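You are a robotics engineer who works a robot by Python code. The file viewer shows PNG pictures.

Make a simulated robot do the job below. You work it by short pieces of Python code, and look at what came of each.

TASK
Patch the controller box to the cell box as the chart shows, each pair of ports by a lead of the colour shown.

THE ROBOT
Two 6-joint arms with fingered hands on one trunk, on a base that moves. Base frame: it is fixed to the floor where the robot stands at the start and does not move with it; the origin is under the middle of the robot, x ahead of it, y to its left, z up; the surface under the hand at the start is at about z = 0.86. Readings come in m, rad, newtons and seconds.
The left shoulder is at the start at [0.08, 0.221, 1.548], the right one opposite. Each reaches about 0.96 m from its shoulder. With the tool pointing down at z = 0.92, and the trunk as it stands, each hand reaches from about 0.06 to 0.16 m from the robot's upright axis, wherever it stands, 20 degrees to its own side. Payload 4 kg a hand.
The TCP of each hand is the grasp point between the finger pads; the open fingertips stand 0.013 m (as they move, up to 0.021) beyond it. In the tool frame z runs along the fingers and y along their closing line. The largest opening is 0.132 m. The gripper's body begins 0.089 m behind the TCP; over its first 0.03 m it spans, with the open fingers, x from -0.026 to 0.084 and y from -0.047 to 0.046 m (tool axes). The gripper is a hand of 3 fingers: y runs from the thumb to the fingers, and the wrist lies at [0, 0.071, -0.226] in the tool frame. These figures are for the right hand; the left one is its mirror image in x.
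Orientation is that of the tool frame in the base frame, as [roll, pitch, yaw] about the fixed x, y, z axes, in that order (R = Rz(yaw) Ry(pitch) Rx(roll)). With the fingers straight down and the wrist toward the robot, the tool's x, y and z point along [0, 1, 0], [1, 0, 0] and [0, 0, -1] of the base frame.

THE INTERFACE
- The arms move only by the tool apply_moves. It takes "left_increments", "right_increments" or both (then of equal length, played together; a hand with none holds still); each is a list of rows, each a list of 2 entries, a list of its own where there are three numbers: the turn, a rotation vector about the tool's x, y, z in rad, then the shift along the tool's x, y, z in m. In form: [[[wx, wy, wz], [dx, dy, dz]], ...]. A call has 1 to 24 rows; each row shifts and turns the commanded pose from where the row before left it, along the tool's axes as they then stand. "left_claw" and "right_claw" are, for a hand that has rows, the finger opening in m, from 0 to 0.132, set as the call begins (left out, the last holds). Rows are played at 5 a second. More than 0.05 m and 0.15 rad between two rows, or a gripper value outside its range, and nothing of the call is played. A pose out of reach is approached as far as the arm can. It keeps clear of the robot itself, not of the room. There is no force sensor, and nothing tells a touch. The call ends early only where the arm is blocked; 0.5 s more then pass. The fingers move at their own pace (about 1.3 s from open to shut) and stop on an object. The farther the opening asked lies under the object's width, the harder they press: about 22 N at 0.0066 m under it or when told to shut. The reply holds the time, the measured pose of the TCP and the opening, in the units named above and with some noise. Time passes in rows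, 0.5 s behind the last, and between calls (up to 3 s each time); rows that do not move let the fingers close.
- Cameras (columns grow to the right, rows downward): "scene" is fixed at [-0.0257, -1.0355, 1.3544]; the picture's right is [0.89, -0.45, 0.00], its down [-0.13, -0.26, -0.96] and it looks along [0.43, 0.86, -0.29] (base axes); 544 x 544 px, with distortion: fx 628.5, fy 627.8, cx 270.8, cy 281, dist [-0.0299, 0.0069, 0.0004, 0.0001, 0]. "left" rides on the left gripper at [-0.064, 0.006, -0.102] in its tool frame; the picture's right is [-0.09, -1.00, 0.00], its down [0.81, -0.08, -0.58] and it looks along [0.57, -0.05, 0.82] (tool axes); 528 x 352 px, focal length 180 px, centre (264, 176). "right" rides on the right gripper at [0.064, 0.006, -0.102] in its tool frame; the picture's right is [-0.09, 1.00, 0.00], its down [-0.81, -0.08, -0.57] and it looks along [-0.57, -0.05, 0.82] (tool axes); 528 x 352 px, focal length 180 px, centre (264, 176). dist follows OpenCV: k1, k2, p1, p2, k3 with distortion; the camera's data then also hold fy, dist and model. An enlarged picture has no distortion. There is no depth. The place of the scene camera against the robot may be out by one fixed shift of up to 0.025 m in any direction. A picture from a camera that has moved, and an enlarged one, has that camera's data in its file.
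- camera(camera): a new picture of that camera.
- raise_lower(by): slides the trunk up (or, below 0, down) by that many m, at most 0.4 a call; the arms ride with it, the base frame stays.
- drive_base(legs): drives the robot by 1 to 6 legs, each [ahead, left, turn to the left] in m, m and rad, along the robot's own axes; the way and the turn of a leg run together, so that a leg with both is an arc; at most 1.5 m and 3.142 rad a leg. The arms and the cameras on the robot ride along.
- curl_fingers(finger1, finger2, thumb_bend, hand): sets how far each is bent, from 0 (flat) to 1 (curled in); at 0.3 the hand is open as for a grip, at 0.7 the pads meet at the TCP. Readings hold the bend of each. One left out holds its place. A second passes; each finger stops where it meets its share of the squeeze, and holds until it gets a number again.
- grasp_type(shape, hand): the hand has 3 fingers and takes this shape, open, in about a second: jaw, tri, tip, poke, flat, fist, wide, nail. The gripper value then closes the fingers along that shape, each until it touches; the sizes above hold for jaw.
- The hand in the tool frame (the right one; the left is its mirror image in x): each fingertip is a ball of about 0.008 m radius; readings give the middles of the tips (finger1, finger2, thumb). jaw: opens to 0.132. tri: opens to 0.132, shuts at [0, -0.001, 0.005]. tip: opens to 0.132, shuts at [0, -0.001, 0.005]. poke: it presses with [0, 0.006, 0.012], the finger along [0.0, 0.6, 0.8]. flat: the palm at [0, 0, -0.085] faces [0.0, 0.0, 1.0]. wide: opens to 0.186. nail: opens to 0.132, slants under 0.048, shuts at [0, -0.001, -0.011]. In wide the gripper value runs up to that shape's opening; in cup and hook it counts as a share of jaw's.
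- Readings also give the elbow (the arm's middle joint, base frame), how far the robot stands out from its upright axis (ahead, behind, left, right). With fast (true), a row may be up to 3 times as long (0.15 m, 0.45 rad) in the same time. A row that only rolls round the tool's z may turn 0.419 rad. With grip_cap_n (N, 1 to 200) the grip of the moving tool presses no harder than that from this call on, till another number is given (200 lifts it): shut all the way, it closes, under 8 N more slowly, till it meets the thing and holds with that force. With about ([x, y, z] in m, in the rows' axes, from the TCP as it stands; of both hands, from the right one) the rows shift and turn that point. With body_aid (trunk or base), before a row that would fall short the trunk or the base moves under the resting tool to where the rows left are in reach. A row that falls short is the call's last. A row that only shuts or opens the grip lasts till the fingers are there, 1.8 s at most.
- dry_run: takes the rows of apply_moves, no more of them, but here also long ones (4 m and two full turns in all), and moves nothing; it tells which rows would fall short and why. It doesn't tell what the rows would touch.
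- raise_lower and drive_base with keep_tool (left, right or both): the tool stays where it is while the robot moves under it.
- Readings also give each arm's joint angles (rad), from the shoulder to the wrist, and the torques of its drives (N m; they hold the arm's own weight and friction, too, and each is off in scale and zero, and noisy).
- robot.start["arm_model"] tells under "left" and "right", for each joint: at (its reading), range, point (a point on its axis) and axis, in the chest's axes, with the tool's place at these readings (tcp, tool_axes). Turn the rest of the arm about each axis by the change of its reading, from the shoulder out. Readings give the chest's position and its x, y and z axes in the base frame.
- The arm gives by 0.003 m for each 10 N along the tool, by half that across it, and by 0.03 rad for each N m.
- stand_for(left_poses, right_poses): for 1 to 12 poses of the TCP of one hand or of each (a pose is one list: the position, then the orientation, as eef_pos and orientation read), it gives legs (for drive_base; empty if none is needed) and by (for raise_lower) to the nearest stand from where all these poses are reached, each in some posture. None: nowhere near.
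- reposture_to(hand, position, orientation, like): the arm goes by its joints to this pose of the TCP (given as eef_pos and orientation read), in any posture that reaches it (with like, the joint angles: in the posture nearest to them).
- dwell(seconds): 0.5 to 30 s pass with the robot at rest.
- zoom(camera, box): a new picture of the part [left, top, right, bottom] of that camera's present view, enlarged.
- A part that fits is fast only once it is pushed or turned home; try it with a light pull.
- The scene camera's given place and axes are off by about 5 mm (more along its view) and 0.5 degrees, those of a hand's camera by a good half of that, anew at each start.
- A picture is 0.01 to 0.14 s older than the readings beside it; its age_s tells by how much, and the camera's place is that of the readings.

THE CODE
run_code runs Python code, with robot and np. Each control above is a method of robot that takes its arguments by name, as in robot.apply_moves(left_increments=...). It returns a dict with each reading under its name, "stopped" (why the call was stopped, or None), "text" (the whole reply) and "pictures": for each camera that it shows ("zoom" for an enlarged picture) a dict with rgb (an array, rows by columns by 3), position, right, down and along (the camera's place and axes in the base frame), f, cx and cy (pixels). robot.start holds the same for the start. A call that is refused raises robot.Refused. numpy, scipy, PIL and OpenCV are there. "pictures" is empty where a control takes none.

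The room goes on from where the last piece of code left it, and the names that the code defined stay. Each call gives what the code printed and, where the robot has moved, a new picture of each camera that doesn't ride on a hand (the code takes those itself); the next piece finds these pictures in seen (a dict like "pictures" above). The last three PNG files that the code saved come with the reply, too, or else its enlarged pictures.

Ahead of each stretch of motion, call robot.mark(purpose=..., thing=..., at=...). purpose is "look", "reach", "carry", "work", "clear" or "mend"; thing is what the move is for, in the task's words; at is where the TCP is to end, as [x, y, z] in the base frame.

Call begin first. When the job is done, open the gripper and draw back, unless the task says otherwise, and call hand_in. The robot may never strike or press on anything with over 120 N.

Request:
begin()

```text
The code runs in /workdir/runs/start0.
time: 0.0
left_eef_pos: [0.7087, 0.0605, 1.0181]
left_orientation: [2.654, 0.118, 1.542]
left_gripper_width: 0.1318
left_shape: jaw
left_bend: [0.3, 0.3, 0.3]
left_fingertips: [[-0.0117, 0.0736, 0.0055], [0.0117, 0.0742, 0.0055], [-0.0005, -0.0754, 0.0039]]
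left_joint angles: [-0.222, 0.634, 0.0, 0.997, 0.159, -1.812, 0.204]
left_joint torques: [-0.31, 20.5, -1.58, 8.38, 0.39, 0.08, -0.26]
left_elbow: [0.3234, 0.1665, 1.2667]
right_eef_pos: [0.6462, -0.2191, 0.9854]
right_orientation: [-3.141, -0.001, 1.571]
right_gripper_width: 0.1315
right_shape: jaw
right_bend: [0.3, 0.3, 0.3]
right_fingertips: [[0.0128, 0.0742, 0.0047], [-0.0116, 0.0735, 0.0046], [-0.0004, -0.0745, 0.0037]]
right_joint angles: [-0.003, 0.862, 0.0, 0.468, 0.002, -2.025, 0.003]
right_joint torques: [1.34, 20.91, -1.24, 6.57, 0.01, -0.35, 0.06]
right_elbow: [0.3875, -0.2222, 1.3307]
trunk travel left (down, up): [-0.8, 0.04]
robot x, y, heading: [0.0015, -0.0043, 0.002]
stands out: [0.788, 0.29, 0.306, 0.293]
chest position: [0.0052, -0.0007, 1.548]
chest axes: [[1.0, 0.0, -0.0038], [0.0, 1.0, 0.0004], [0.0038, -0.0004, 1.0]]
at 0 s; pictures: scene
```

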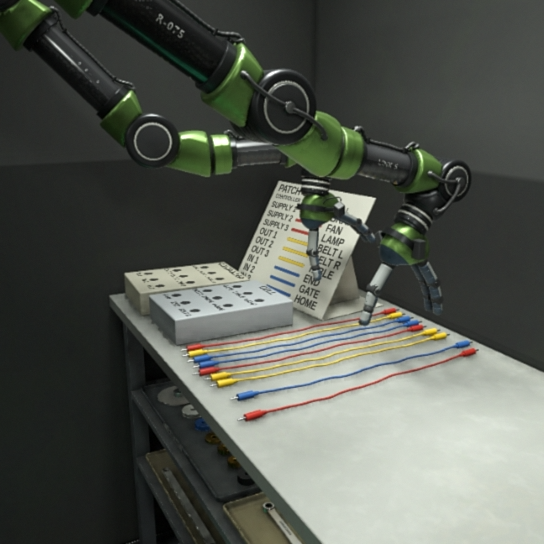

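```python
from PIL import Image
import json
def save(p,name,scale=1):
    im=Image.fromarray(p['rgb'])
    if scale!=1: im=im.resize((int(im.width*scale),int(im.height*scale)),Image.LANCZOS)
    im.save(name)
print({k:v for k,v in robot.start.items() if k not in('pictures','text')})
L=robot.camera(camera='left')['pictures']; print(L.keys())
R=robot.camera(camera='right')['pictures']
L=L['left'];R=R['right']
save(L,'l.png',2);save(R,'r.png',2)
print({k:v for k,v in L.items() if k!='rgb'});print({k:v for k,v in R.items() if k!='rgb'})
z=robot.zoom(camera='scene',box=[230,170,390,330])['pictures']['zoom'];save(z,'z.png');print(z['rgb'].shape)
```

```text
{'stopped': None, 'time': 0.0, 'left_eef_pos': [0.7087, 0.0605, 1.0181], 'left_orientation': [2.654, 0.118, 1.542], 'left_gripper_width': 0.1318, 'left_shape': 'jaw', 'left_bend': [0.3, 0.3, 0.3], 'left_fingertips': [[-0.0117, 0.0736, 0.0055], [0.0117, 0.0742, 0.0055], [-0.0005, -0.0754, 0.0039]], 'left_joint angles': [-0.222, 0.634, 0.0, 0.997, 0.159, -1.812, 0.204], 'left_joint torques': [-0.31, 20.5, -1.58, 8.38, 0.39, 0.08, -0.26], 'left_elbow': [0.3234, 0.1665, 1.2667], 'right_eef_pos': [0.6462, -0.2191, 0.9854], 'right_orientation': [-3.141, -0.001, 1.571], 'right_gripper_width': 0.1315, 'right_shape': 'jaw', 'right_bend': [0.3, 0.3, 0.3], 'right_fingertips': [[0.0128, 0.0742, 0.0047], [-0.0116, 0.0735, 0.0046], [-0.0004, -0.0745, 0.0037]], 'right_joint angles': [-0.003, 0.862, 0.0, 0.468, 0.002, -2.025, 0.003], 'right_joint torques': [1.34, 20.91, -1.24, 6.57, 0.01, -0.35, 0.06], 'right_elbow': [0.3875, -0.2222, 1.3307], 'trunk travel left (down, up)': [-0.8, 0.04], 'robot x, y, heading': [0.0015, -0.0043, 0.002], 'stands out': [0.788, 0.29, 0.306, 0.293], 'chest position': [0.0052, -0.0007, 1.548], 'chest axes': [[1.0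, 0.0, -0.0038], [0.0, 1.0, 0.0004], [0.0038, -0.0004, 1.0]], 'arm_model': {'left': {'at': [-0.22201, 0.63338, 0.0, 0.99746, 0.15848, -1.81183, 0.20403], 'range': [[-1.8675, 1.8675], [-1.15192, 2.16421], [0.0, 0.0], [0.03491, 2.56563], [-2.86234, 2.86234], [-2.00713, 2.00713], [-3.00197, 3.00197]], 'point': [[0.0738, 0.2214, 0.104], [0.0742, 0.2214, 0.0003], [0.1395, 0.2067, -0.0901], [0.3215, 0.1657, -0.2785], [0.4304, 0.1411, -0.3094], [0.6568, 0.09, -0.2946], [0.6424, 0.0823, -0.3627]], 'axis': [[-0.0038, 0.0004, 1.0], [-0.2202, -0.9755, -0.0005], [0.0, 0.0, 0.0], [-0.2202, -0.9755, -0.0005], [-0.9735, 0.2198, -0.0636], [-0.2272, -0.9611, 0.157], [0.2066, 0.11, 0.9722]], 'slides': [False, False, False, False, False, False, False], 'tcp': [0.7006, 0.0612, -0.5252], 'tool_axes': [[0.0297, 0.9925, -0.1186], [0.882, 0.0298, 0.4704], [0.4704, -0.1185, -0.8745]]}, 'right': {'at': [-0.00279, 0.86149, 0.0, 0.4674, 0.00192, -2.02493, 0.00314], 'range': [[-1.8675, 1.8675], [-1.15192, 2.16421], [0.0, 0.0], [0.03491, 2.56563], [-2.86234, 2.86234], [-2.00713, 2.00713], [-3.00197, 3.00197]], 'point': [[0.0738, -0.2202, 0.1041], [0.0742, -0.2203, 0.0005], [0.1598, -0.2201, -0.0725], [0.3842, -0.2195, -0.2138], [0.4816, -0.2192, -0.2765], [0.7076, -0.2186, -0.3313], [0.663, -0.2186, -0.3852]], 'axis': [[0.0038, -0.0004, -1.0], [0.0028, -1.0, 0.0004], [0.0, 0.0, 0.0], [0.0028, -1.0, 0.0004], [0.9718, 0.0027, -0.2359], [0.0024, -1.0, -0.0016], [-0.6382, -0.0003, -0.7699]], 'slides': [False, False, False, False, False, False, False], 'tcp': [0.6383, -0.2187, -0.5574], 'tool_axes': [[0.0, 1.0, -0.0005], [1.0, 0.0, 0.006], [0.006, -0.0005, -1.0]]}}}
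dict_keys(['left'])
{'position': array([0.6642, 0.0092, 1.1157]), 'right': array([-0.8844, -0.1218, -0.4504]), 'down': array([-0.3105,  0.8742,  0.3734]), 'along': array([ 0.3483,  0.47  , -0.8111]), 'f': 180.3, 'cx': 264.0, 'cy': 176.0, 'age_s': 0.038}
{'position': array([ 0.6527, -0.1556,  1.0863]), 'right': array([ 0.9957, -0.0922, -0.0018]), 'down': array([-0.0746, -0.8157,  0.5736]), 'along': array([-0.0544, -0.571 , -0.8191]), 'f': 180.3, 'cx': 264.0, 'cy': 176.0, 'age_s': 0.02}
(544, 544, 3)
at 0 s; pictures: l.png, r.png, z.png
```

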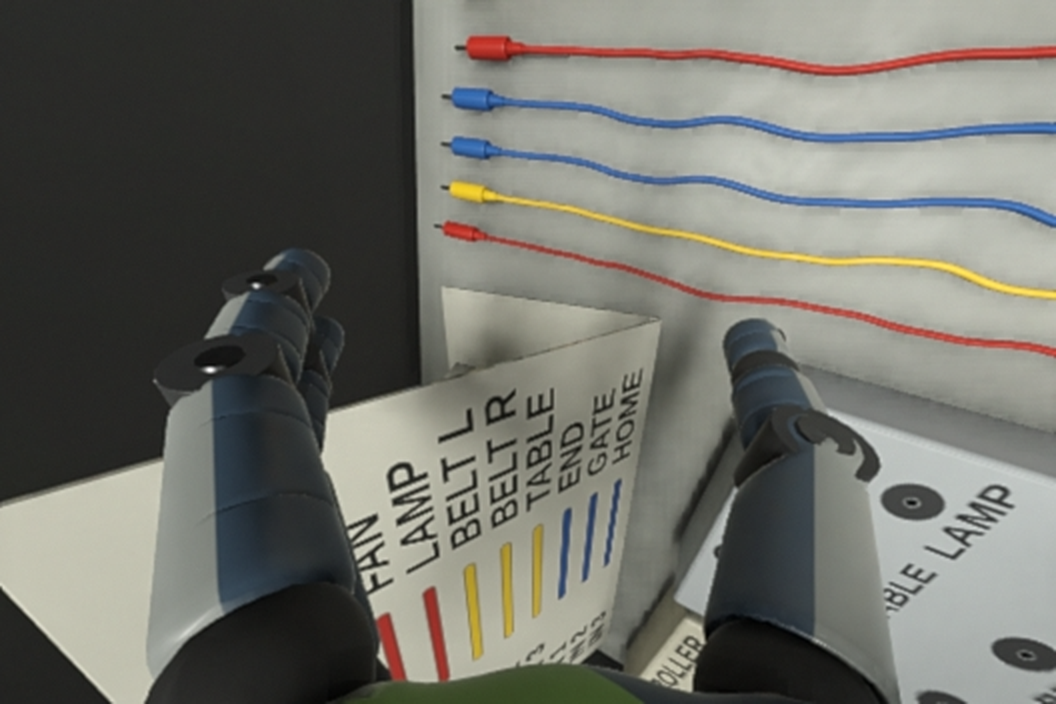

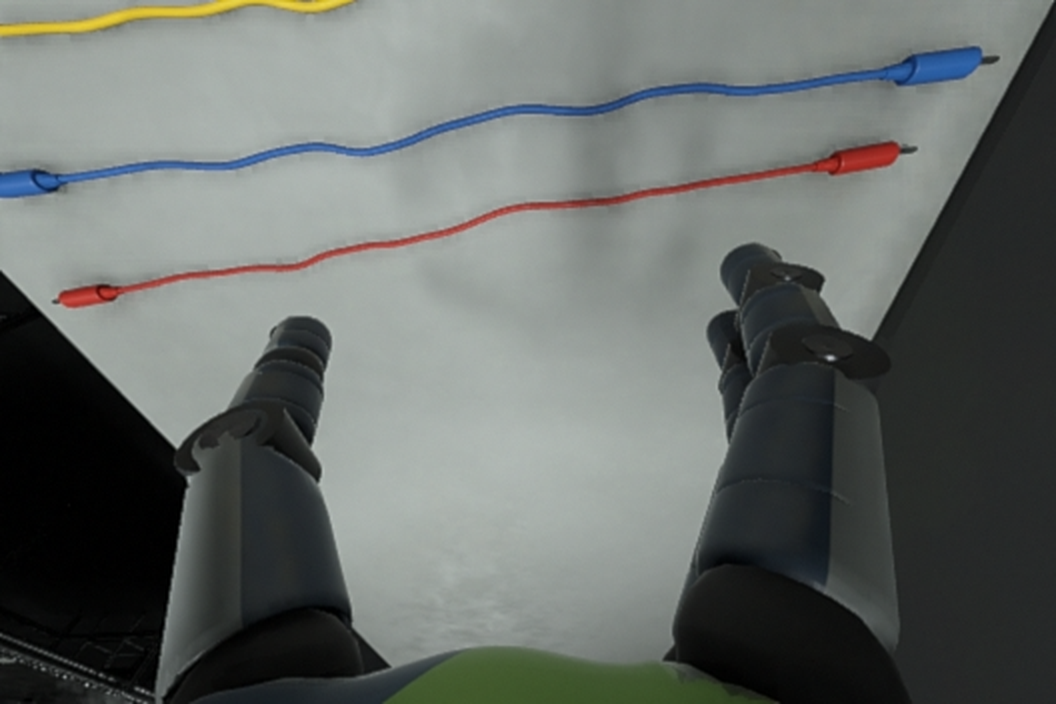

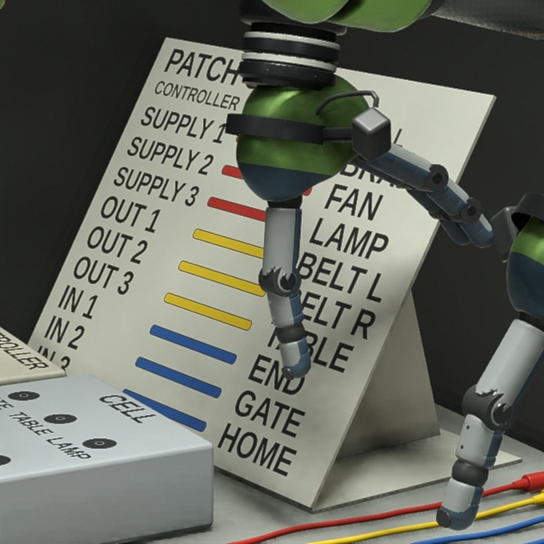

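```python
def zoom(cam,box,name,scale=2):
    z=robot.zoom(camera=cam,box=box)['pictures']['zoom'];save(z,name,scale);return z
z1=zoom('scene',[115,220,255,360],'z1.png')
z2=zoom('scene',[160,240,300,380],'z2.png')
z3=zoom('scene',[170,320,290,440],'z3.png')
print({k:v for k,v in z1.items() if k!='rgb'})
```

```text
{'position': array([-0.0257, -1.0355,  1.3544]), 'right': array([ 0.8927, -0.4507,  0.    ]), 'down': array([-0.129 , -0.2554, -0.9582]), 'along': array([ 0.4318,  0.8554, -0.2861]), 'f': 2433.9, 'cx': 604.9, 'cy': 237.0, 'age_s': 0.035}
at 0 s; pictures: z1.png, z2.png, z3.png
```

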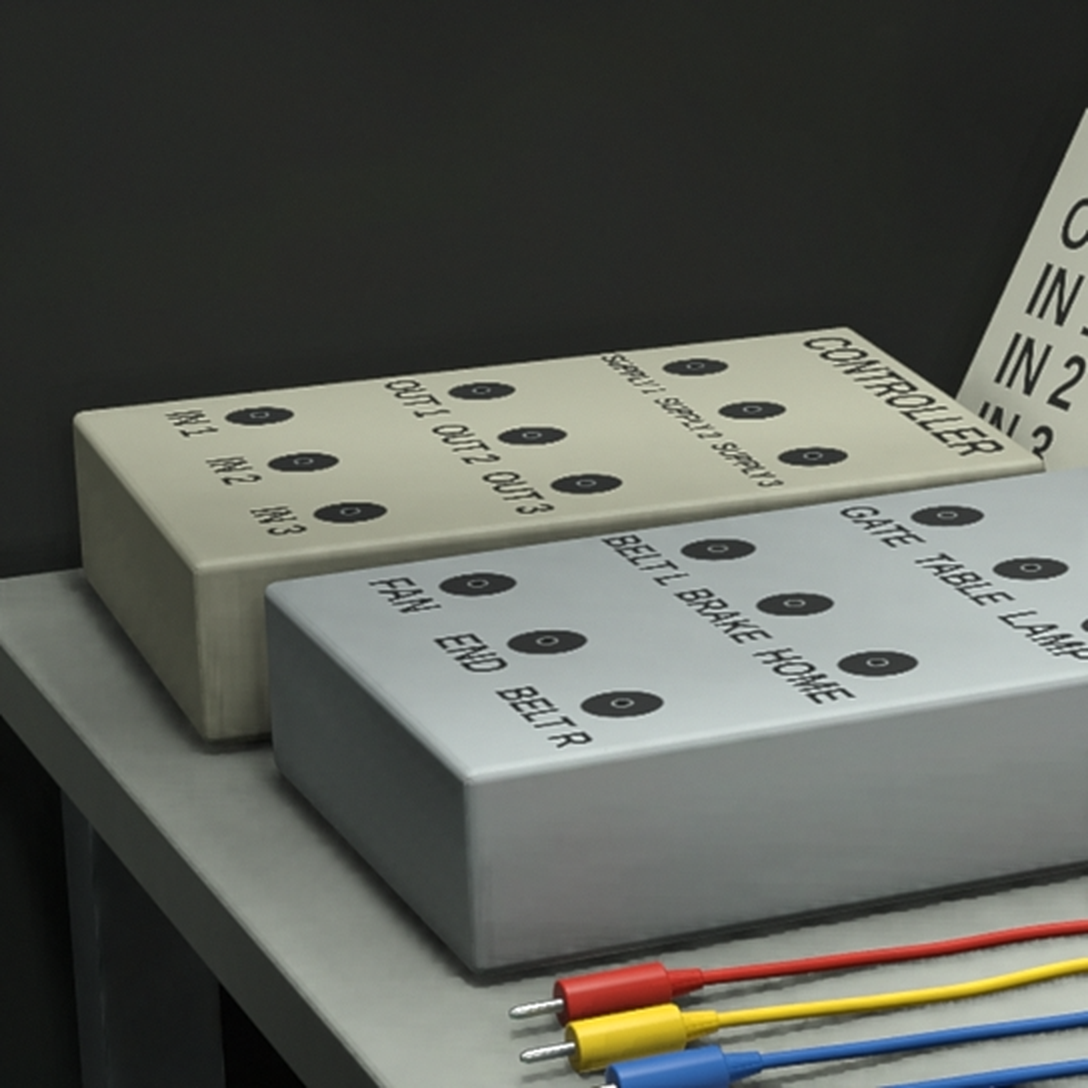

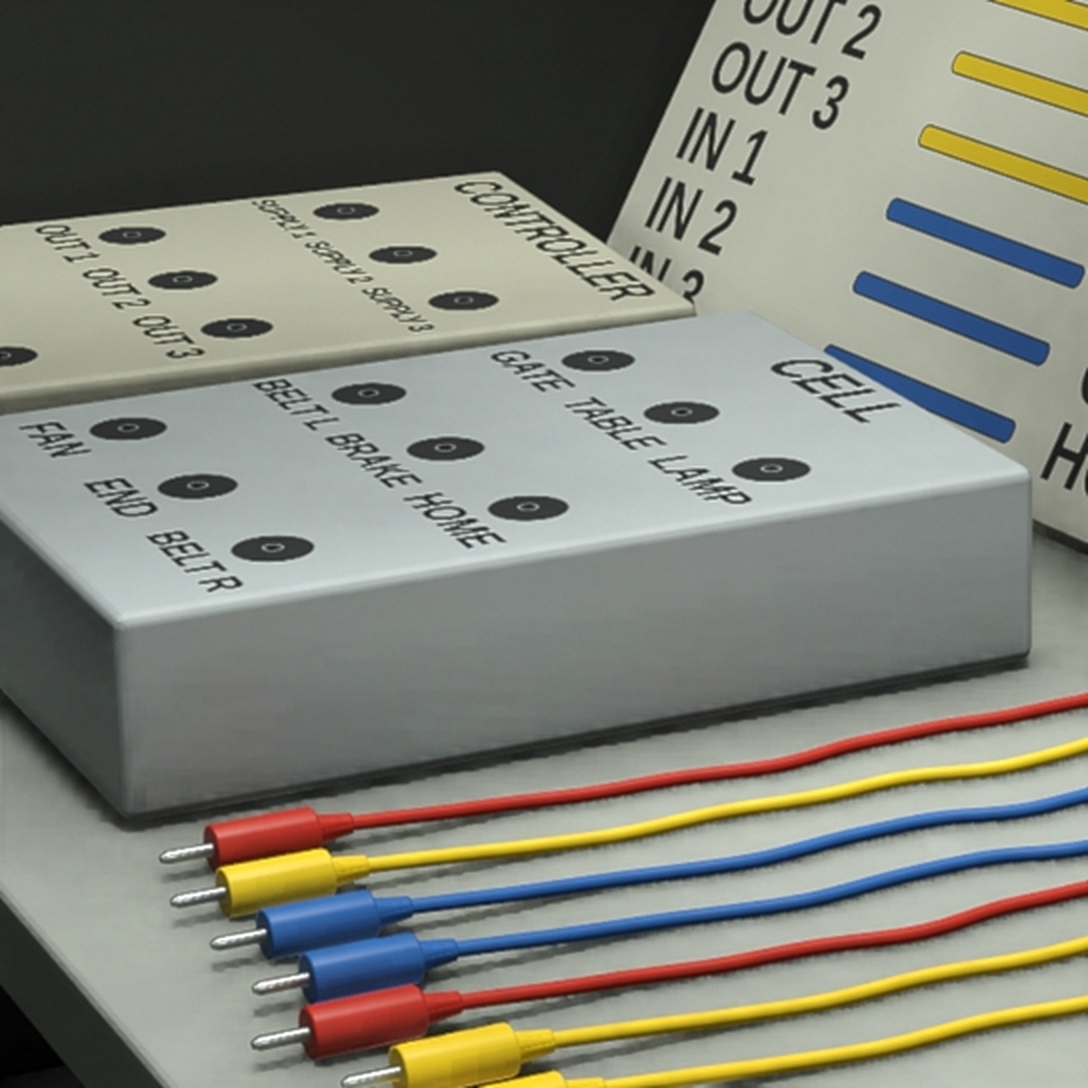

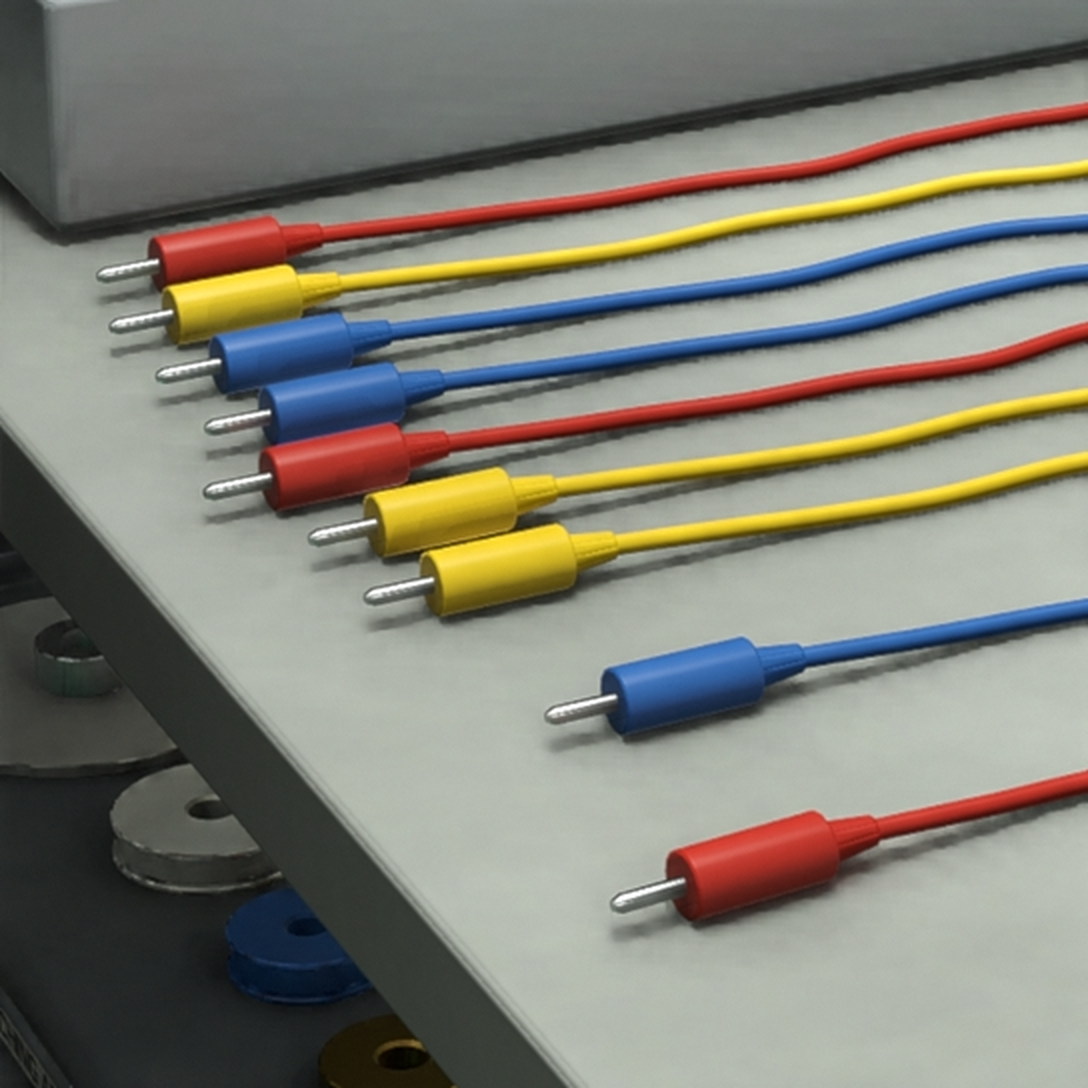

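```python
z4=zoom('scene',[370,285,490,405],'z4.png')
zl=zoom('left',[200,0,320,130],'zl.png')
zr=zoom('right',[400,10,510,100],'zr.png')
for z in (z4,zl,zr): print(z['rgb'].shape,{k:v for k,v in z.items() if k!='rgb'})
```

```text
(544, 544, 3) {'position': array([-0.0257, -1.0355,  1.3544]), 'right': array([ 0.8927, -0.4507,  0.    ]), 'down': array([-0.129 , -0.2554, -0.9582]), 'along': array([ 0.4318,  0.8554, -0.2861]), 'f': 2829.0, 'cx': -447.1, 'cy': -17.5, 'age_s': 0.035}
(352, 528, 3) {'position': array([0.6642, 0.0092, 1.1157]), 'right': array([-0.8844, -0.1218, -0.4504]), 'down': array([-0.3105,  0.8742,  0.3734]), 'along': array([ 0.3483,  0.47  , -0.8111]), 'f': 488.2, 'cx': 274.8, 'cy': 476.6, 'age_s': 0.038}
(352, 528, 3) {'position': array([ 0.6527, -0.1556,  1.0863]), 'right': array([ 0.9957, -0.0922, -0.0018]), 'down': array([-0.0746, -0.8157,  0.5736]), 'along': array([-0.0544, -0.571 , -0.8191]), 'f': 705.2, 'cx': -483.0, 'cy': 649.2, 'age_s': 0.02}
at 0 s; pictures: z4.png, zl.png, zr.png
```

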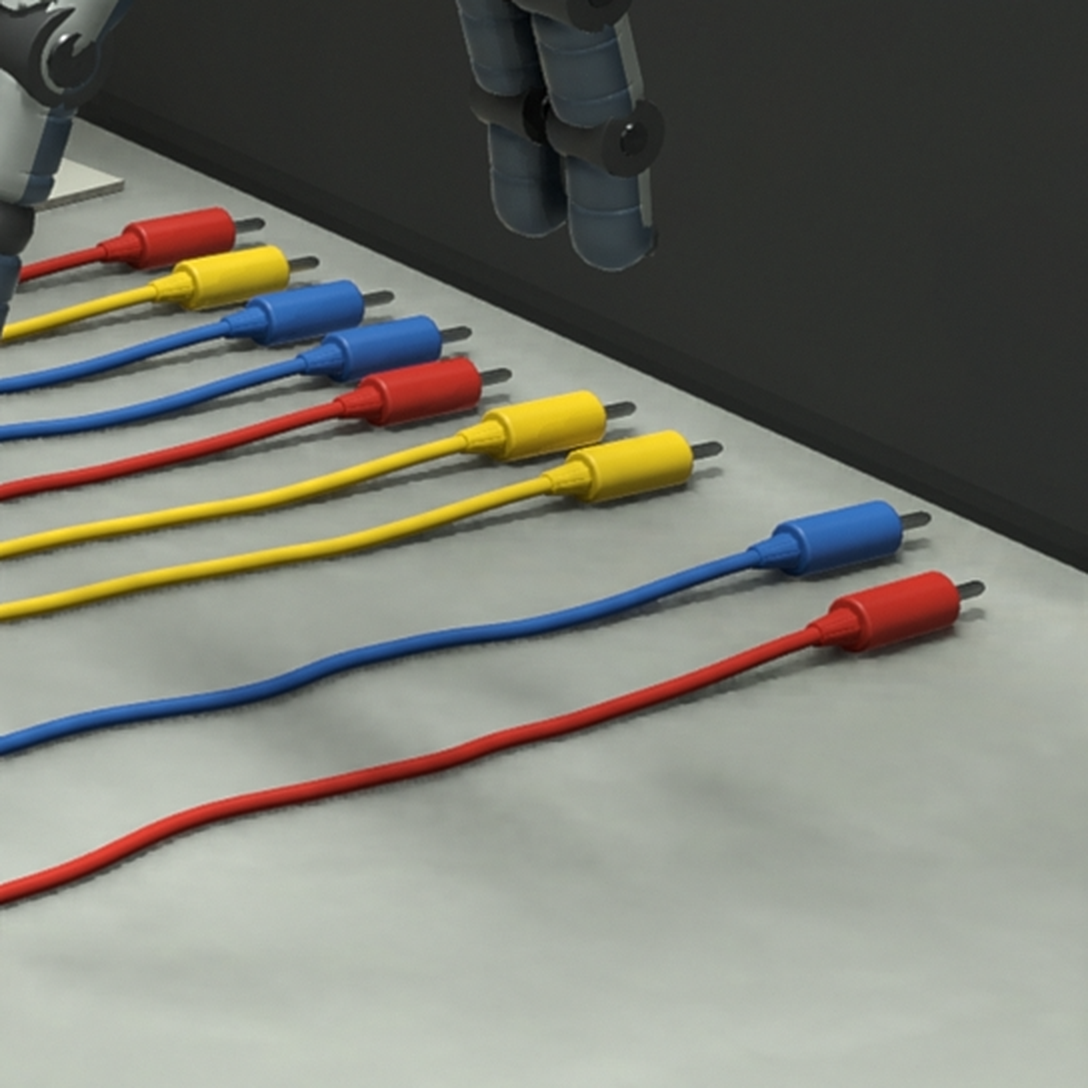

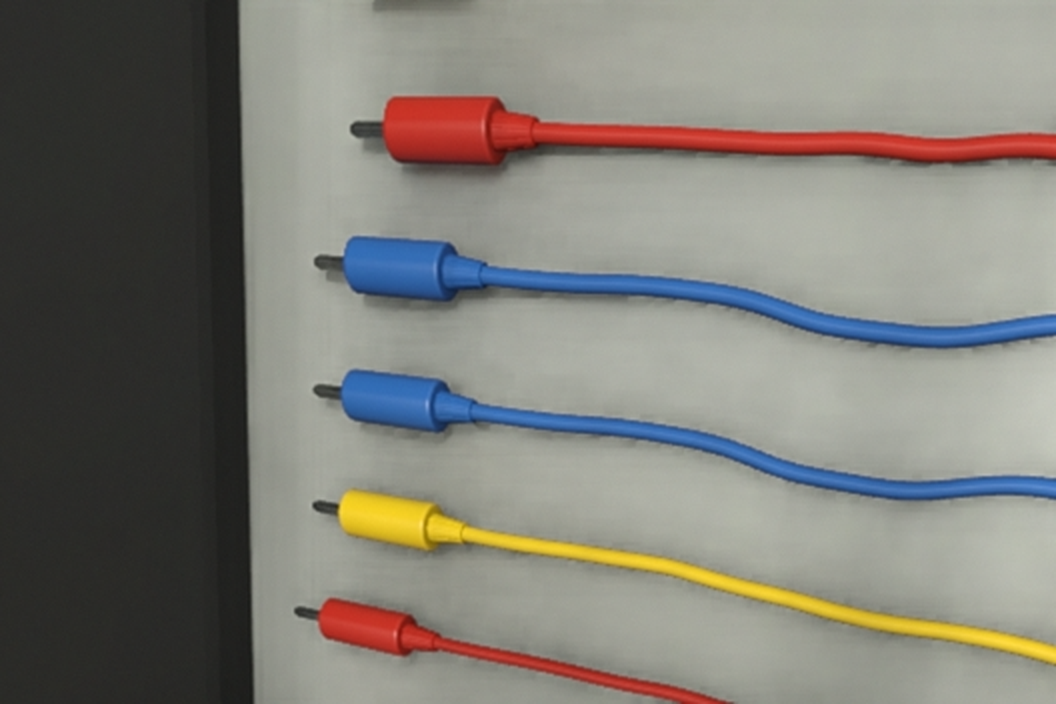

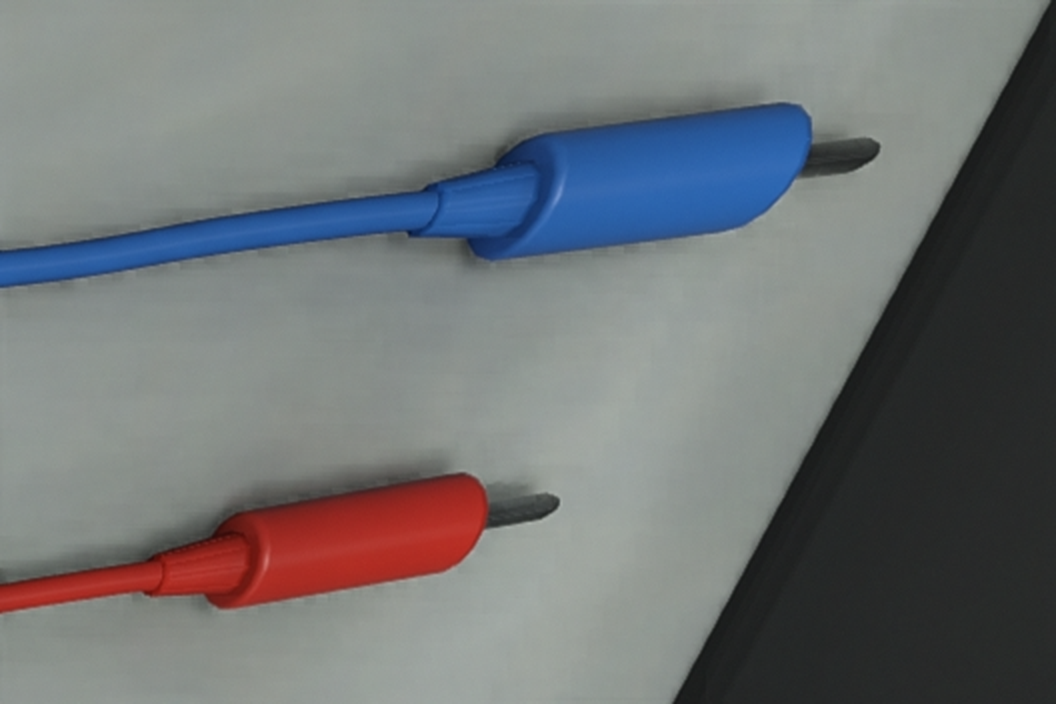

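```python
def ray(p,u,v,s=2):
    u=(u+0.5)/s-0.5; v=(v+0.5)/s-0.5
    d=np.array(p['along'])+np.array(p['right'])*(u-p['cx'])/p['f']+np.array(p['down'])*(v-p['cy'])/p['f']
    return np.array(p['position'],float),d/np.linalg.norm(d)
def onz(p,u,v,z,s=2):
    o,d=ray(p,u,v,s); return o+d*(z-o[2])/d[2]
def tri(rays):
    A=np.zeros((3,3));b=np.zeros(3)
    for o,d in rays:
        M=np.eye(3)-np.outer(d,d);A+=M;b+=M@o
    x=np.linalg.solve(A,b)
    return x,[np.linalg.norm(np.cross(x-o,d)) for o,d in rays]
def proj(p,X,s=1):
    d=np.atleast_2d(X)-np.array(p['position'])
    z=d@p['along']; u=d@p['right']/z*p['f']+p['cx']; v=d@p['down']/z*p['f']+p['cy']
    return np.squeeze(np.stack([(u+.5)*s-.5,(v+.5)*s-.5],-1))
np.set_printoptions(precision=4,suppress=True,linewidth=150)
far_s=[(265,223),(319,261),(394,296),(471,331),(512,373),(636,407),(722,448),(931,517),(985,586)]
far_l={0:(294,611),1:(312,506),2:(312,390),3:(313,262),4:(349,129)}
far_r={7:(880,146),8:(560,501)}
for i,uv in far_l.items(): print(i,tri([ray(z4,*far_s[i]),ray(zl,*uv)]),onz(zl,*uv,0.868))
for i,uv in far_r.items(): print(i,tri([ray(z4,*far_s[i]),ray(zr,*uv)]),onz(zr,*uv,0.868))
near_s=[(96,275),(109,326),(155,375),(204,427),(203,492),(308,539),(364,598),(544,716),(610,906)]
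print(tri([ray(z3,*near_s[8]),ray(R,52,301)]),onz(R,52,301,0.868))
print('far');
for uv in far_s: print(onz(z4,*uv,0.868))
print('near')
for uv in near_s: print(onz(z3,*uv,0.868))
print('LAMP',tri([ray(z2,771,468),ray(L,912,501)]))
print('HOME/TABLE',tri([ray(z2,681,412),ray(L,1024,655)]),tri([ray(z2,528,507),ray(L,1024,655)]))
```

```text
0 (array([0.8683, 0.0673, 0.8708]), [np.float64(0.0006185272449717212), np.float64(0.0006185272449713165)]) [0.8714 0.0679 0.868 ]
1 (array([0.8617, 0.0371, 0.871 ]), [np.float64(0.0005140111977633497), np.float64(0.0005140111977635429)]) [0.8647 0.0373 0.868 ]
2 (array([0.8621, 0.008 , 0.8709]), [np.float64(0.00048150292392841953), np.float64(0.0004815029239284374)]) [0.865  0.0079 0.868 ]
3 (array([ 0.8621, -0.021 ,  0.871 ]), [np.float64(0.0002977072604203799), np.float64(0.00029770726042062525)]) [ 0.8649 -0.0215  0.868 ]
4 (array([ 0.8517, -0.0483,  0.871 ]), [np.float64(0.00015062085695629024), np.float64(0.00015062085695616656)]) [ 0.8541 -0.0491  0.868 ]
7 (array([ 0.8758, -0.1604,  0.8688]), [np.float64(0.0017381996875142282), np.float64(0.001738199687514439)]) [ 0.8742 -0.1598  0.868 ]
8 (array([ 0.857 , -0.1961,  0.869 ]), [np.float64(0.0017725363493517046), np.float64(0.0017725363493515179)]) [ 0.8556 -0.1955  0.868 ]
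(array([ 0.3209, -0.2357,  0.8684]), [np.float64(0.0014668625877051397), np.float64(0.0014668625877051053)]) [ 0.3225 -0.2364  0.868 ]
far
[0.8723 0.0731 0.868 ]
[0.8662 0.0432 0.868 ]
[0.8665 0.0137 0.868 ]
[ 0.8671 -0.0149  0.868 ]
[ 0.8568 -0.0424  0.868 ]
[ 0.868  -0.0736  0.868 ]
[ 0.8679 -0.1033  0.868 ]
[ 0.8806 -0.1573  0.868 ]
[ 0.8622 -0.1928  0.868 ]
near
[0.3327 0.0712 0.868 ]
[0.3261 0.0434 0.868 ]
[0.3262 0.0146 0.868 ]
[ 0.3264 -0.0147  0.868 ]
[ 0.3156 -0.0441  0.868 ]
[ 0.3266 -0.0738  0.868 ]
[ 0.3268 -0.1029  0.868 ]
[ 0.3385 -0.1632  0.868 ]
[ 0.321  -0.2328  0.868 ]
LAMP (array([0.5379, 0.1319, 0.9214]), [np.float64(0.0032425058912964643), np.float64(0.003242505891296455)])
HOME/TABLE (array([0.5095, 0.1501, 0.9491]), [np.float64(0.011313063508003438), np.float64(0.01131306350800342)]) (array([0.4759, 0.1811, 0.9164]), [np.float64(0.010823280419198155), np.float64(0.010823280419198205)])
at 0 s; pictures: none, as the robot has not moved
```

```python
print('cell bottom corners',onz(z2,128,818,0.86),onz(z2,1028,655,0.86))
for h in (0.91,0.915,0.92): print(h,onz(z2,122,622,h),onz(z2,1030,470,h))
print('ctrl bottom',onz(z1,205,742,0.86),onz(z1,82,577,0.86))
cell={'FAN':(128,428),'END':(197,486),'BELT R':(272,548),'BELT L':(368,393),'BRAKE':(445,448),'HOME':(528,507),'GATE':(598,361),'TABLE':(681,412),'LAMP':(771,468)}
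ctrl={'IN 1':(259,415),'IN 2':(303,461),'IN 3':(350,512),'OUT 1':(482,390),'OUT 2':(532,435),'OUT 3':(586,483),'SUPPLY 1':(695,367),'SUPPLY 2':(752,410),'SUPPLY 3':(813,456)}
H=0.917
for k,uv in cell.items(): print(k,onz(z2,*uv,H))
for k,uv in ctrl.items(): print(k,onz(z1,*uv,H))
print('ctrl corners',[onz(z1,*uv,H) for uv in [(76,413),(197,570),(848,327),(1044,462)]])
print('cell corners',onz(z1,268,587,H),onz(z2,750,311,H))
print('plug', [onz(z3,*uv,0.868) for uv in [(610,906),(686,884),(826,845),(880,827)]])
print('plug l', [onz(zl,*uv,0.87) for uv in [(349,129),(386,129),(500,131),(538,131),(440,97),(440,164)]])
print('table near edge',onz(z3,20,440,0.86),onz(z3,575,1080,0.86),'far',onz(z4,300,222,0.86),onz(z4,1080,570,0.86))
z=robot.zoom(camera='scene',box=[230,170,390,330])['pictures']['zoom']
print('chart foot',onz(z,316,510,0.86,1),onz(z,520,460,0.86,1))
print(tri([ray(z,316,510,1),ray(L,660,320)]))
print(tri([ray(z,496,95,1),ray(L,-10,503)]))
zl2=zoom('left',[380,200,528,352],'zl2.png')
```

```text
cell bottom corners [0.34   0.1186 0.86  ] [0.6108 0.1188 0.86  ]
0.91 [0.3449 0.1315 0.91  ] [0.6198 0.135  0.91  ]
0.915 [0.3407 0.1184 0.915 ] [0.6126 0.1218 0.915 ]
0.92 [0.3366 0.1053 0.92  ] [0.6053 0.1087 0.92  ]
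ctrl bottom [0.3251 0.3283 0.86  ] [0.3329 0.5053 0.86  ]
FAN [0.3932 0.2693 0.917 ]
END [0.3934 0.2097 0.917 ]
BELT R [0.394  0.1504 0.917 ]
BELT L [0.4681 0.2696 0.917 ]
BRAKE [0.4687 0.2102 0.917 ]
HOME [0.4695 0.1509 0.917 ]
GATE [0.5426 0.2684 0.917 ]
TABLE [0.5438 0.2105 0.917 ]
LAMP [0.5447 0.1514 0.917 ]
IN 1 [0.387  0.4735 0.917 ]
IN 2 [0.3844 0.4153 0.917 ]
IN 3 [0.3812 0.3552 0.917 ]
OUT 1 [0.462  0.4696 0.917 ]
OUT 2 [0.459  0.4108 0.917 ]
OUT 3 [0.4563 0.3518 0.917 ]
SUPPLY 1 [0.5359 0.4648 0.917 ]
SUPPLY 2 [0.5334 0.4063 0.917 ]
SUPPLY 3 [0.5309 0.3476 0.917 ]
ctrl corners [array([0.3341, 0.5029, 0.917 ]), array([0.3235, 0.319 , 0.917 ]), array([0.6026, 0.4902, 0.917 ]), array([0.5937, 0.3084, 0.917 ])]
cell corners [0.3376 0.2937 0.917 ] [0.6071 0.2958 0.917 ]
plug [array([ 0.321 , -0.2328,  0.868 ]), array([ 0.3358, -0.2317,  0.868 ]), array([ 0.3635, -0.2302,  0.868 ]), array([ 0.3749, -0.2287,  0.868 ])]
plug l [array([ 0.8526, -0.0486,  0.87  ]), array([ 0.8417, -0.0488,  0.87  ]), array([ 0.8102, -0.0488,  0.87  ]), array([ 0.8004, -0.0489,  0.87  ]), array([ 0.8269, -0.0548,  0.87  ]), array([ 0.8259, -0.0424,  0.87  ])]
table near edge [0.2959 0.0132 0.86  ] [ 0.2982 -0.2697  0.86  ] far [0.8959 0.0878 0.86  ] [ 0.9026 -0.1817  0.86  ]
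chart foot [0.6865 0.1114 0.86  ] [0.8714 0.1344 0.86  ]
(array([0.677 , 0.0951, 0.8668]), [np.float64(0.0005512619646725293), np.float64(0.00055126196467265)])
(array([0.8272, 0.1199, 1.1228]), [np.float64(0.005822642027388896), np.float64(0.00582264202738902)])
at 0 s; pictures: zl2.png
```

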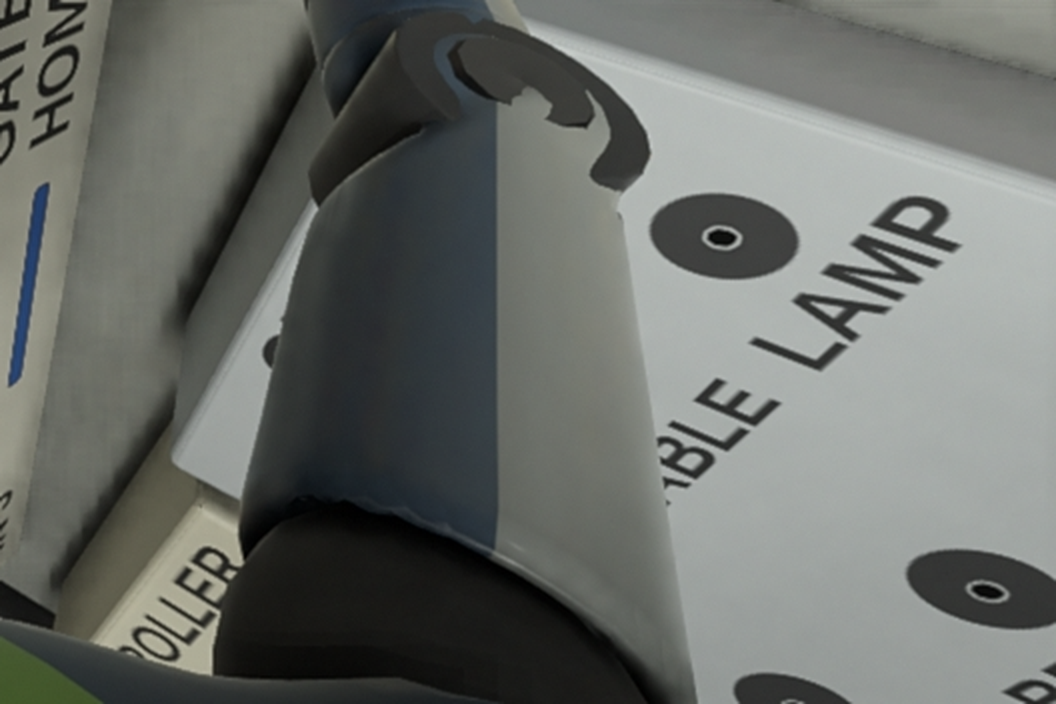

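```python
from scipy.spatial.transform import Rotation as Rot
from scipy.optimize import least_squares
AM=robot.start['arm_model']
def rotm(ax,a):
    ax=np.array(ax,float);n=np.linalg.norm(ax)
    if n==0: return np.eye(3)
    x,y,z=ax/n;K=np.array([[0,-z,y],[z,0,-x],[-y,x,0]])
    return np.eye(3)+np.sin(a)*K+(1-np.cos(a))*K@K
def fk(h,q,pts=False):
    m=AM[h];Rm=np.eye(3);t=np.zeros(3);P=[];A=[]
    for i in range(7):
        p=np.array(m['point'][i]);P.append(Rm@p+t);A.append(Rm@np.array(m['axis'][i]))
        r=rotm(m['axis'][i],q[i]-m['at'][i])
        t=t+Rm@(p-r@p);Rm=Rm@r
    pos=Rm@np.array(m['tcp'])+t; Rt=Rm@np.array(m['tool_axes']).T
    return (pos,Rt,np.array(P),np.array(A)) if pts else (pos,Rt)
for h in('left','right'):
    p,Rt=fk(h,robot.start[h+'_joint angles'])
    C=np.array(robot.start['chest axes']).T
    print(C@p+robot.start['chest position'],robot.start[h+'_eef_pos'],Rot.from_matrix(C@Rt).as_euler('xyz'),robot.start[h+'_orientation'])
    p,Rt,P,A=fk(h,np.zeros(7),True);print(p,'\n',Rt,'\n',P,'\n',A)
import inspect
print([a for a in dir(robot) if not a.startswith('_')])
```

```text
[0.7039 0.0606 1.0204] [0.7087, 0.0605, 1.0181] [2.652  0.1191 1.5413] [2.654, 0.118, 1.542]
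[ 0.1685  0.2211 -0.9346] 
 [[ 0.      0.7638  0.6455]
 [ 1.      0.0002 -0.0002]
 [-0.0003  0.6455 -0.7638]] 
 [[ 0.0738  0.2214  0.104 ]
 [ 0.0742  0.2214  0.0003]
 [ 0.0746  0.2214 -0.1122]
 [ 0.1135  0.2213 -0.3745]
 [ 0.076   0.2212 -0.484 ]
 [ 0.0768  0.2211 -0.7166]
 [ 0.0771  0.2211 -0.7866]] 
 [[-0.0038  0.0004  1.    ]
 [-0.     -1.      0.0003]
 [ 0.      0.      0.    ]
 [-0.     -1.      0.0003]
 [-0.0036  0.0004  1.    ]
 [-0.     -1.      0.0003]
 [-0.0035  0.0003  1.    ]]
[ 0.6419 -0.219   0.9885] [0.6462, -0.2191, 0.9854] [ 3.1384 -0.0001  1.5711] [-3.141, -0.001, 1.571]
[ 0.1687 -0.2206 -0.9344] 
 [[ 0.0002  0.7635  0.6458]
 [ 1.      0.0001 -0.0004]
 [-0.0004  0.6458 -0.7635]] 
 [[ 0.0738 -0.2202  0.1041]
 [ 0.0742 -0.2203  0.0005]
 [ 0.0746 -0.2204 -0.112 ]
 [ 0.1135 -0.2204 -0.3743]
 [ 0.076  -0.2204 -0.4839]
 [ 0.0769 -0.2205 -0.7164]
 [ 0.0772 -0.2205 -0.7864]] 
 [[ 0.0038 -0.0004 -1.    ]
 [ 0.     -1.      0.0004]
 [ 0.      0.      0.    ]
 [ 0.     -1.      0.0004]
 [ 0.0038 -0.0003 -1.    ]
 [-0.0001 -1.      0.0003]
 [ 0.0039 -0.0003 -1.    ]]
['Refused', 'start']
at 0 s; pictures: none, as the robot has not moved
```

```python
robot.mark(purpose='reach',thing='first lead plug',at=[0.646,-0.219,0.985])
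r=robot.grasp_type(shape='tip',hand='right')
print(r['text'])
R1=robot.camera(camera='right')['pictures']['right'];save(R1,'r.png',2)
z=zoom('scene',[340,190,470,330],'z.png')
```

```text
time: 0.9
left_eef_pos: [0.7084, 0.061, 1.0181]
left_orientation: [2.655, 0.117, 1.543]
left_gripper_width: 0.1318
left_shape: jaw
left_bend: [0.3, 0.3, 0.3]
left_fingertips: [[-0.0117, 0.0736, 0.0055], [0.0117, 0.0742, 0.0055], [-0.0005, -0.0754, 0.0039]]
left_joint angles: [-0.222, 0.632, 0.0, 0.998, 0.159, -1.813, 0.204]
left_joint torques: [-0.27, 20.5, -0.87, 7.88, 0.48, 0.16, -0.18]
left_elbow: [0.3234, 0.1665, 1.2667]
right_eef_pos: [0.6462, -0.219, 0.9854]
right_orientation: [-3.139, -0.001, 1.571]
right_gripper_width: 0.1315
right_shape: tip
right_bend: [0.3, 0.3, 0.3]
right_fingertips: [[0.0128, 0.0742, 0.0047], [-0.0116, 0.0735, 0.0046], [-0.0004, -0.0745, 0.0037]]
right_joint angles: [-0.003, 0.864, 0.0, 0.461, 0.002, -2.023, 0.003]
right_joint torques: [1.33, 21.13, -1.11, 6.41, 0.03, -0.34, 0.06]
right_elbow: [0.3899, -0.2181, 1.3309]
trunk travel left (down, up): [-0.8, 0.04]
robot x, y, heading: [0.0015, -0.0043, 0.002]
stands out: [0.788, 0.29, 0.306, 0.293]
chest position: [0.0052, -0.0008, 1.548]
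chest axes: [[1.0, 0.0, -0.0038], [0.0, 1.0, 0.0004], [0.0038, -0.0004, 1.0]]
at 1 s; pictures: scene, r.png, z.png
```

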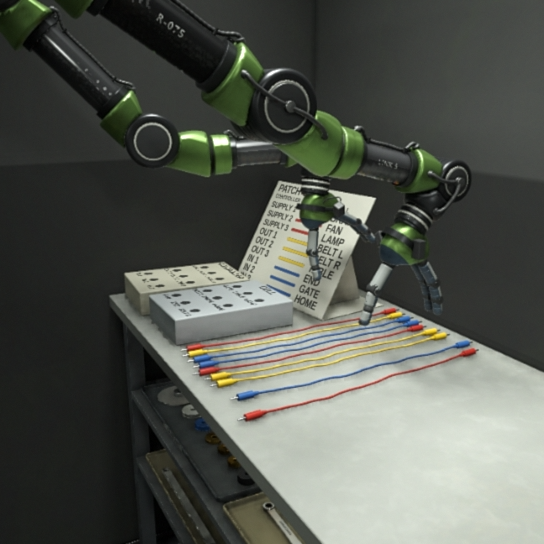

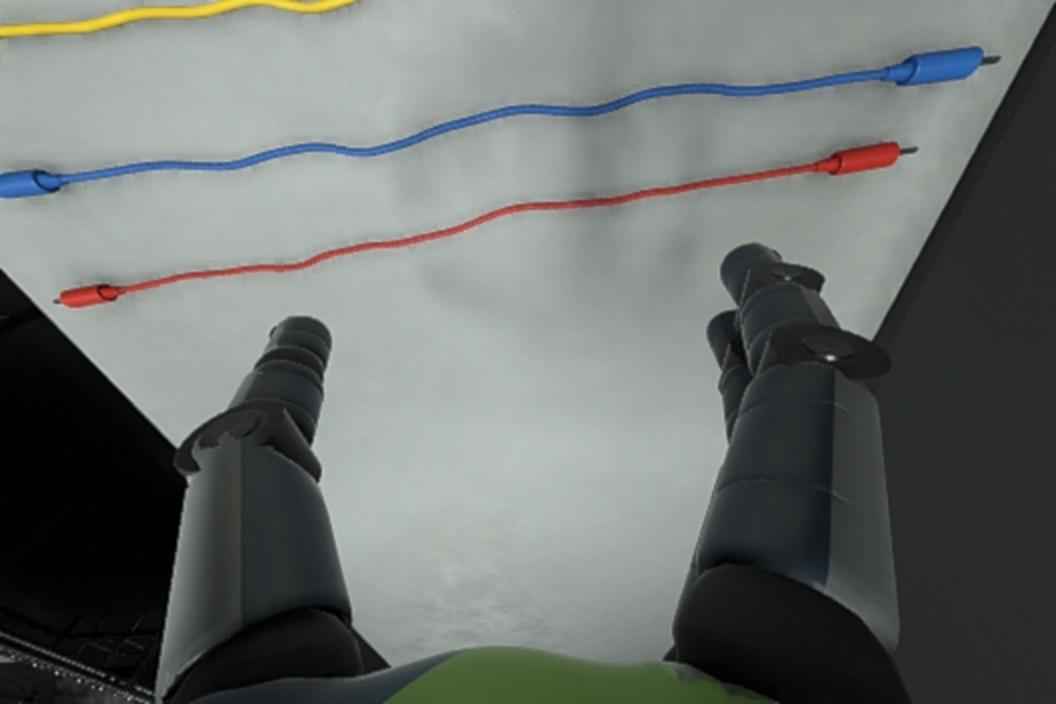

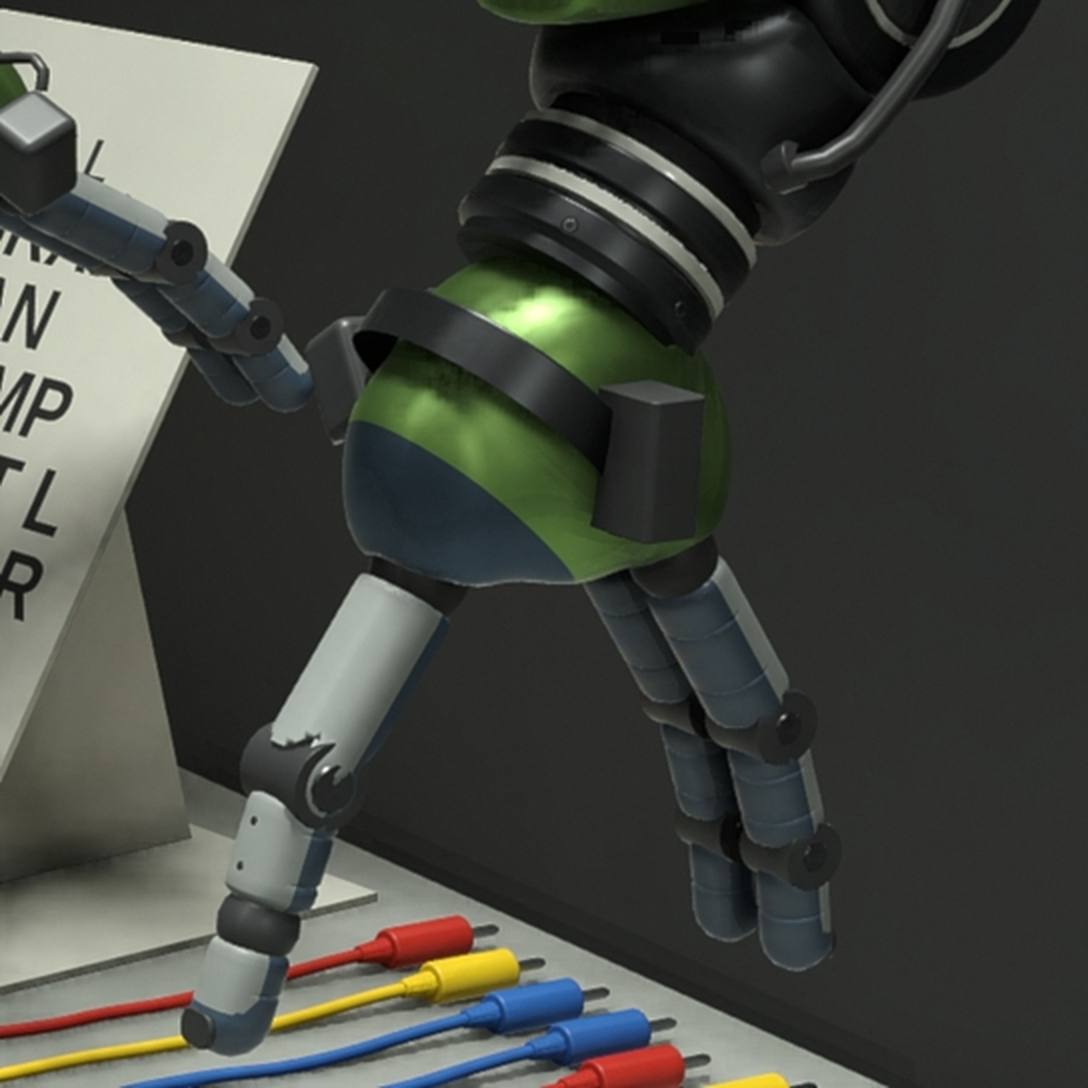

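```python
from PIL import ImageDraw
def pose(r,h): return np.array(r[h+'_eef_pos']),Rot.from_euler('xyz',r[h+'_orientation']).as_matrix()
P,Rt=pose(r,'right')
im=Image.open('z.png');d=ImageDraw.Draw(im)
for nm,p in {'tcp':(0,0,0),'f1':(.012,.074,.005),'f2':(-.012,.074,.005),'th':(0,-.075,.004),'cam':(.064,.006,-.102),'palm':(0,0,-.085),'wr':(0,.071,-.226),'-x':(-.05,0,-.11),'+y':(0,.046,-.11),'-y':(0,-.047,-.11)}.items():
    u,v=proj(z,P+Rt@np.array(p),2);d.ellipse([u-4,v-4,u+4,v+4],fill='red');d.text((u+6,v),nm,fill='yellow')
im.save('z.png')
```

```text
at 1 s; pictures: z.png
```

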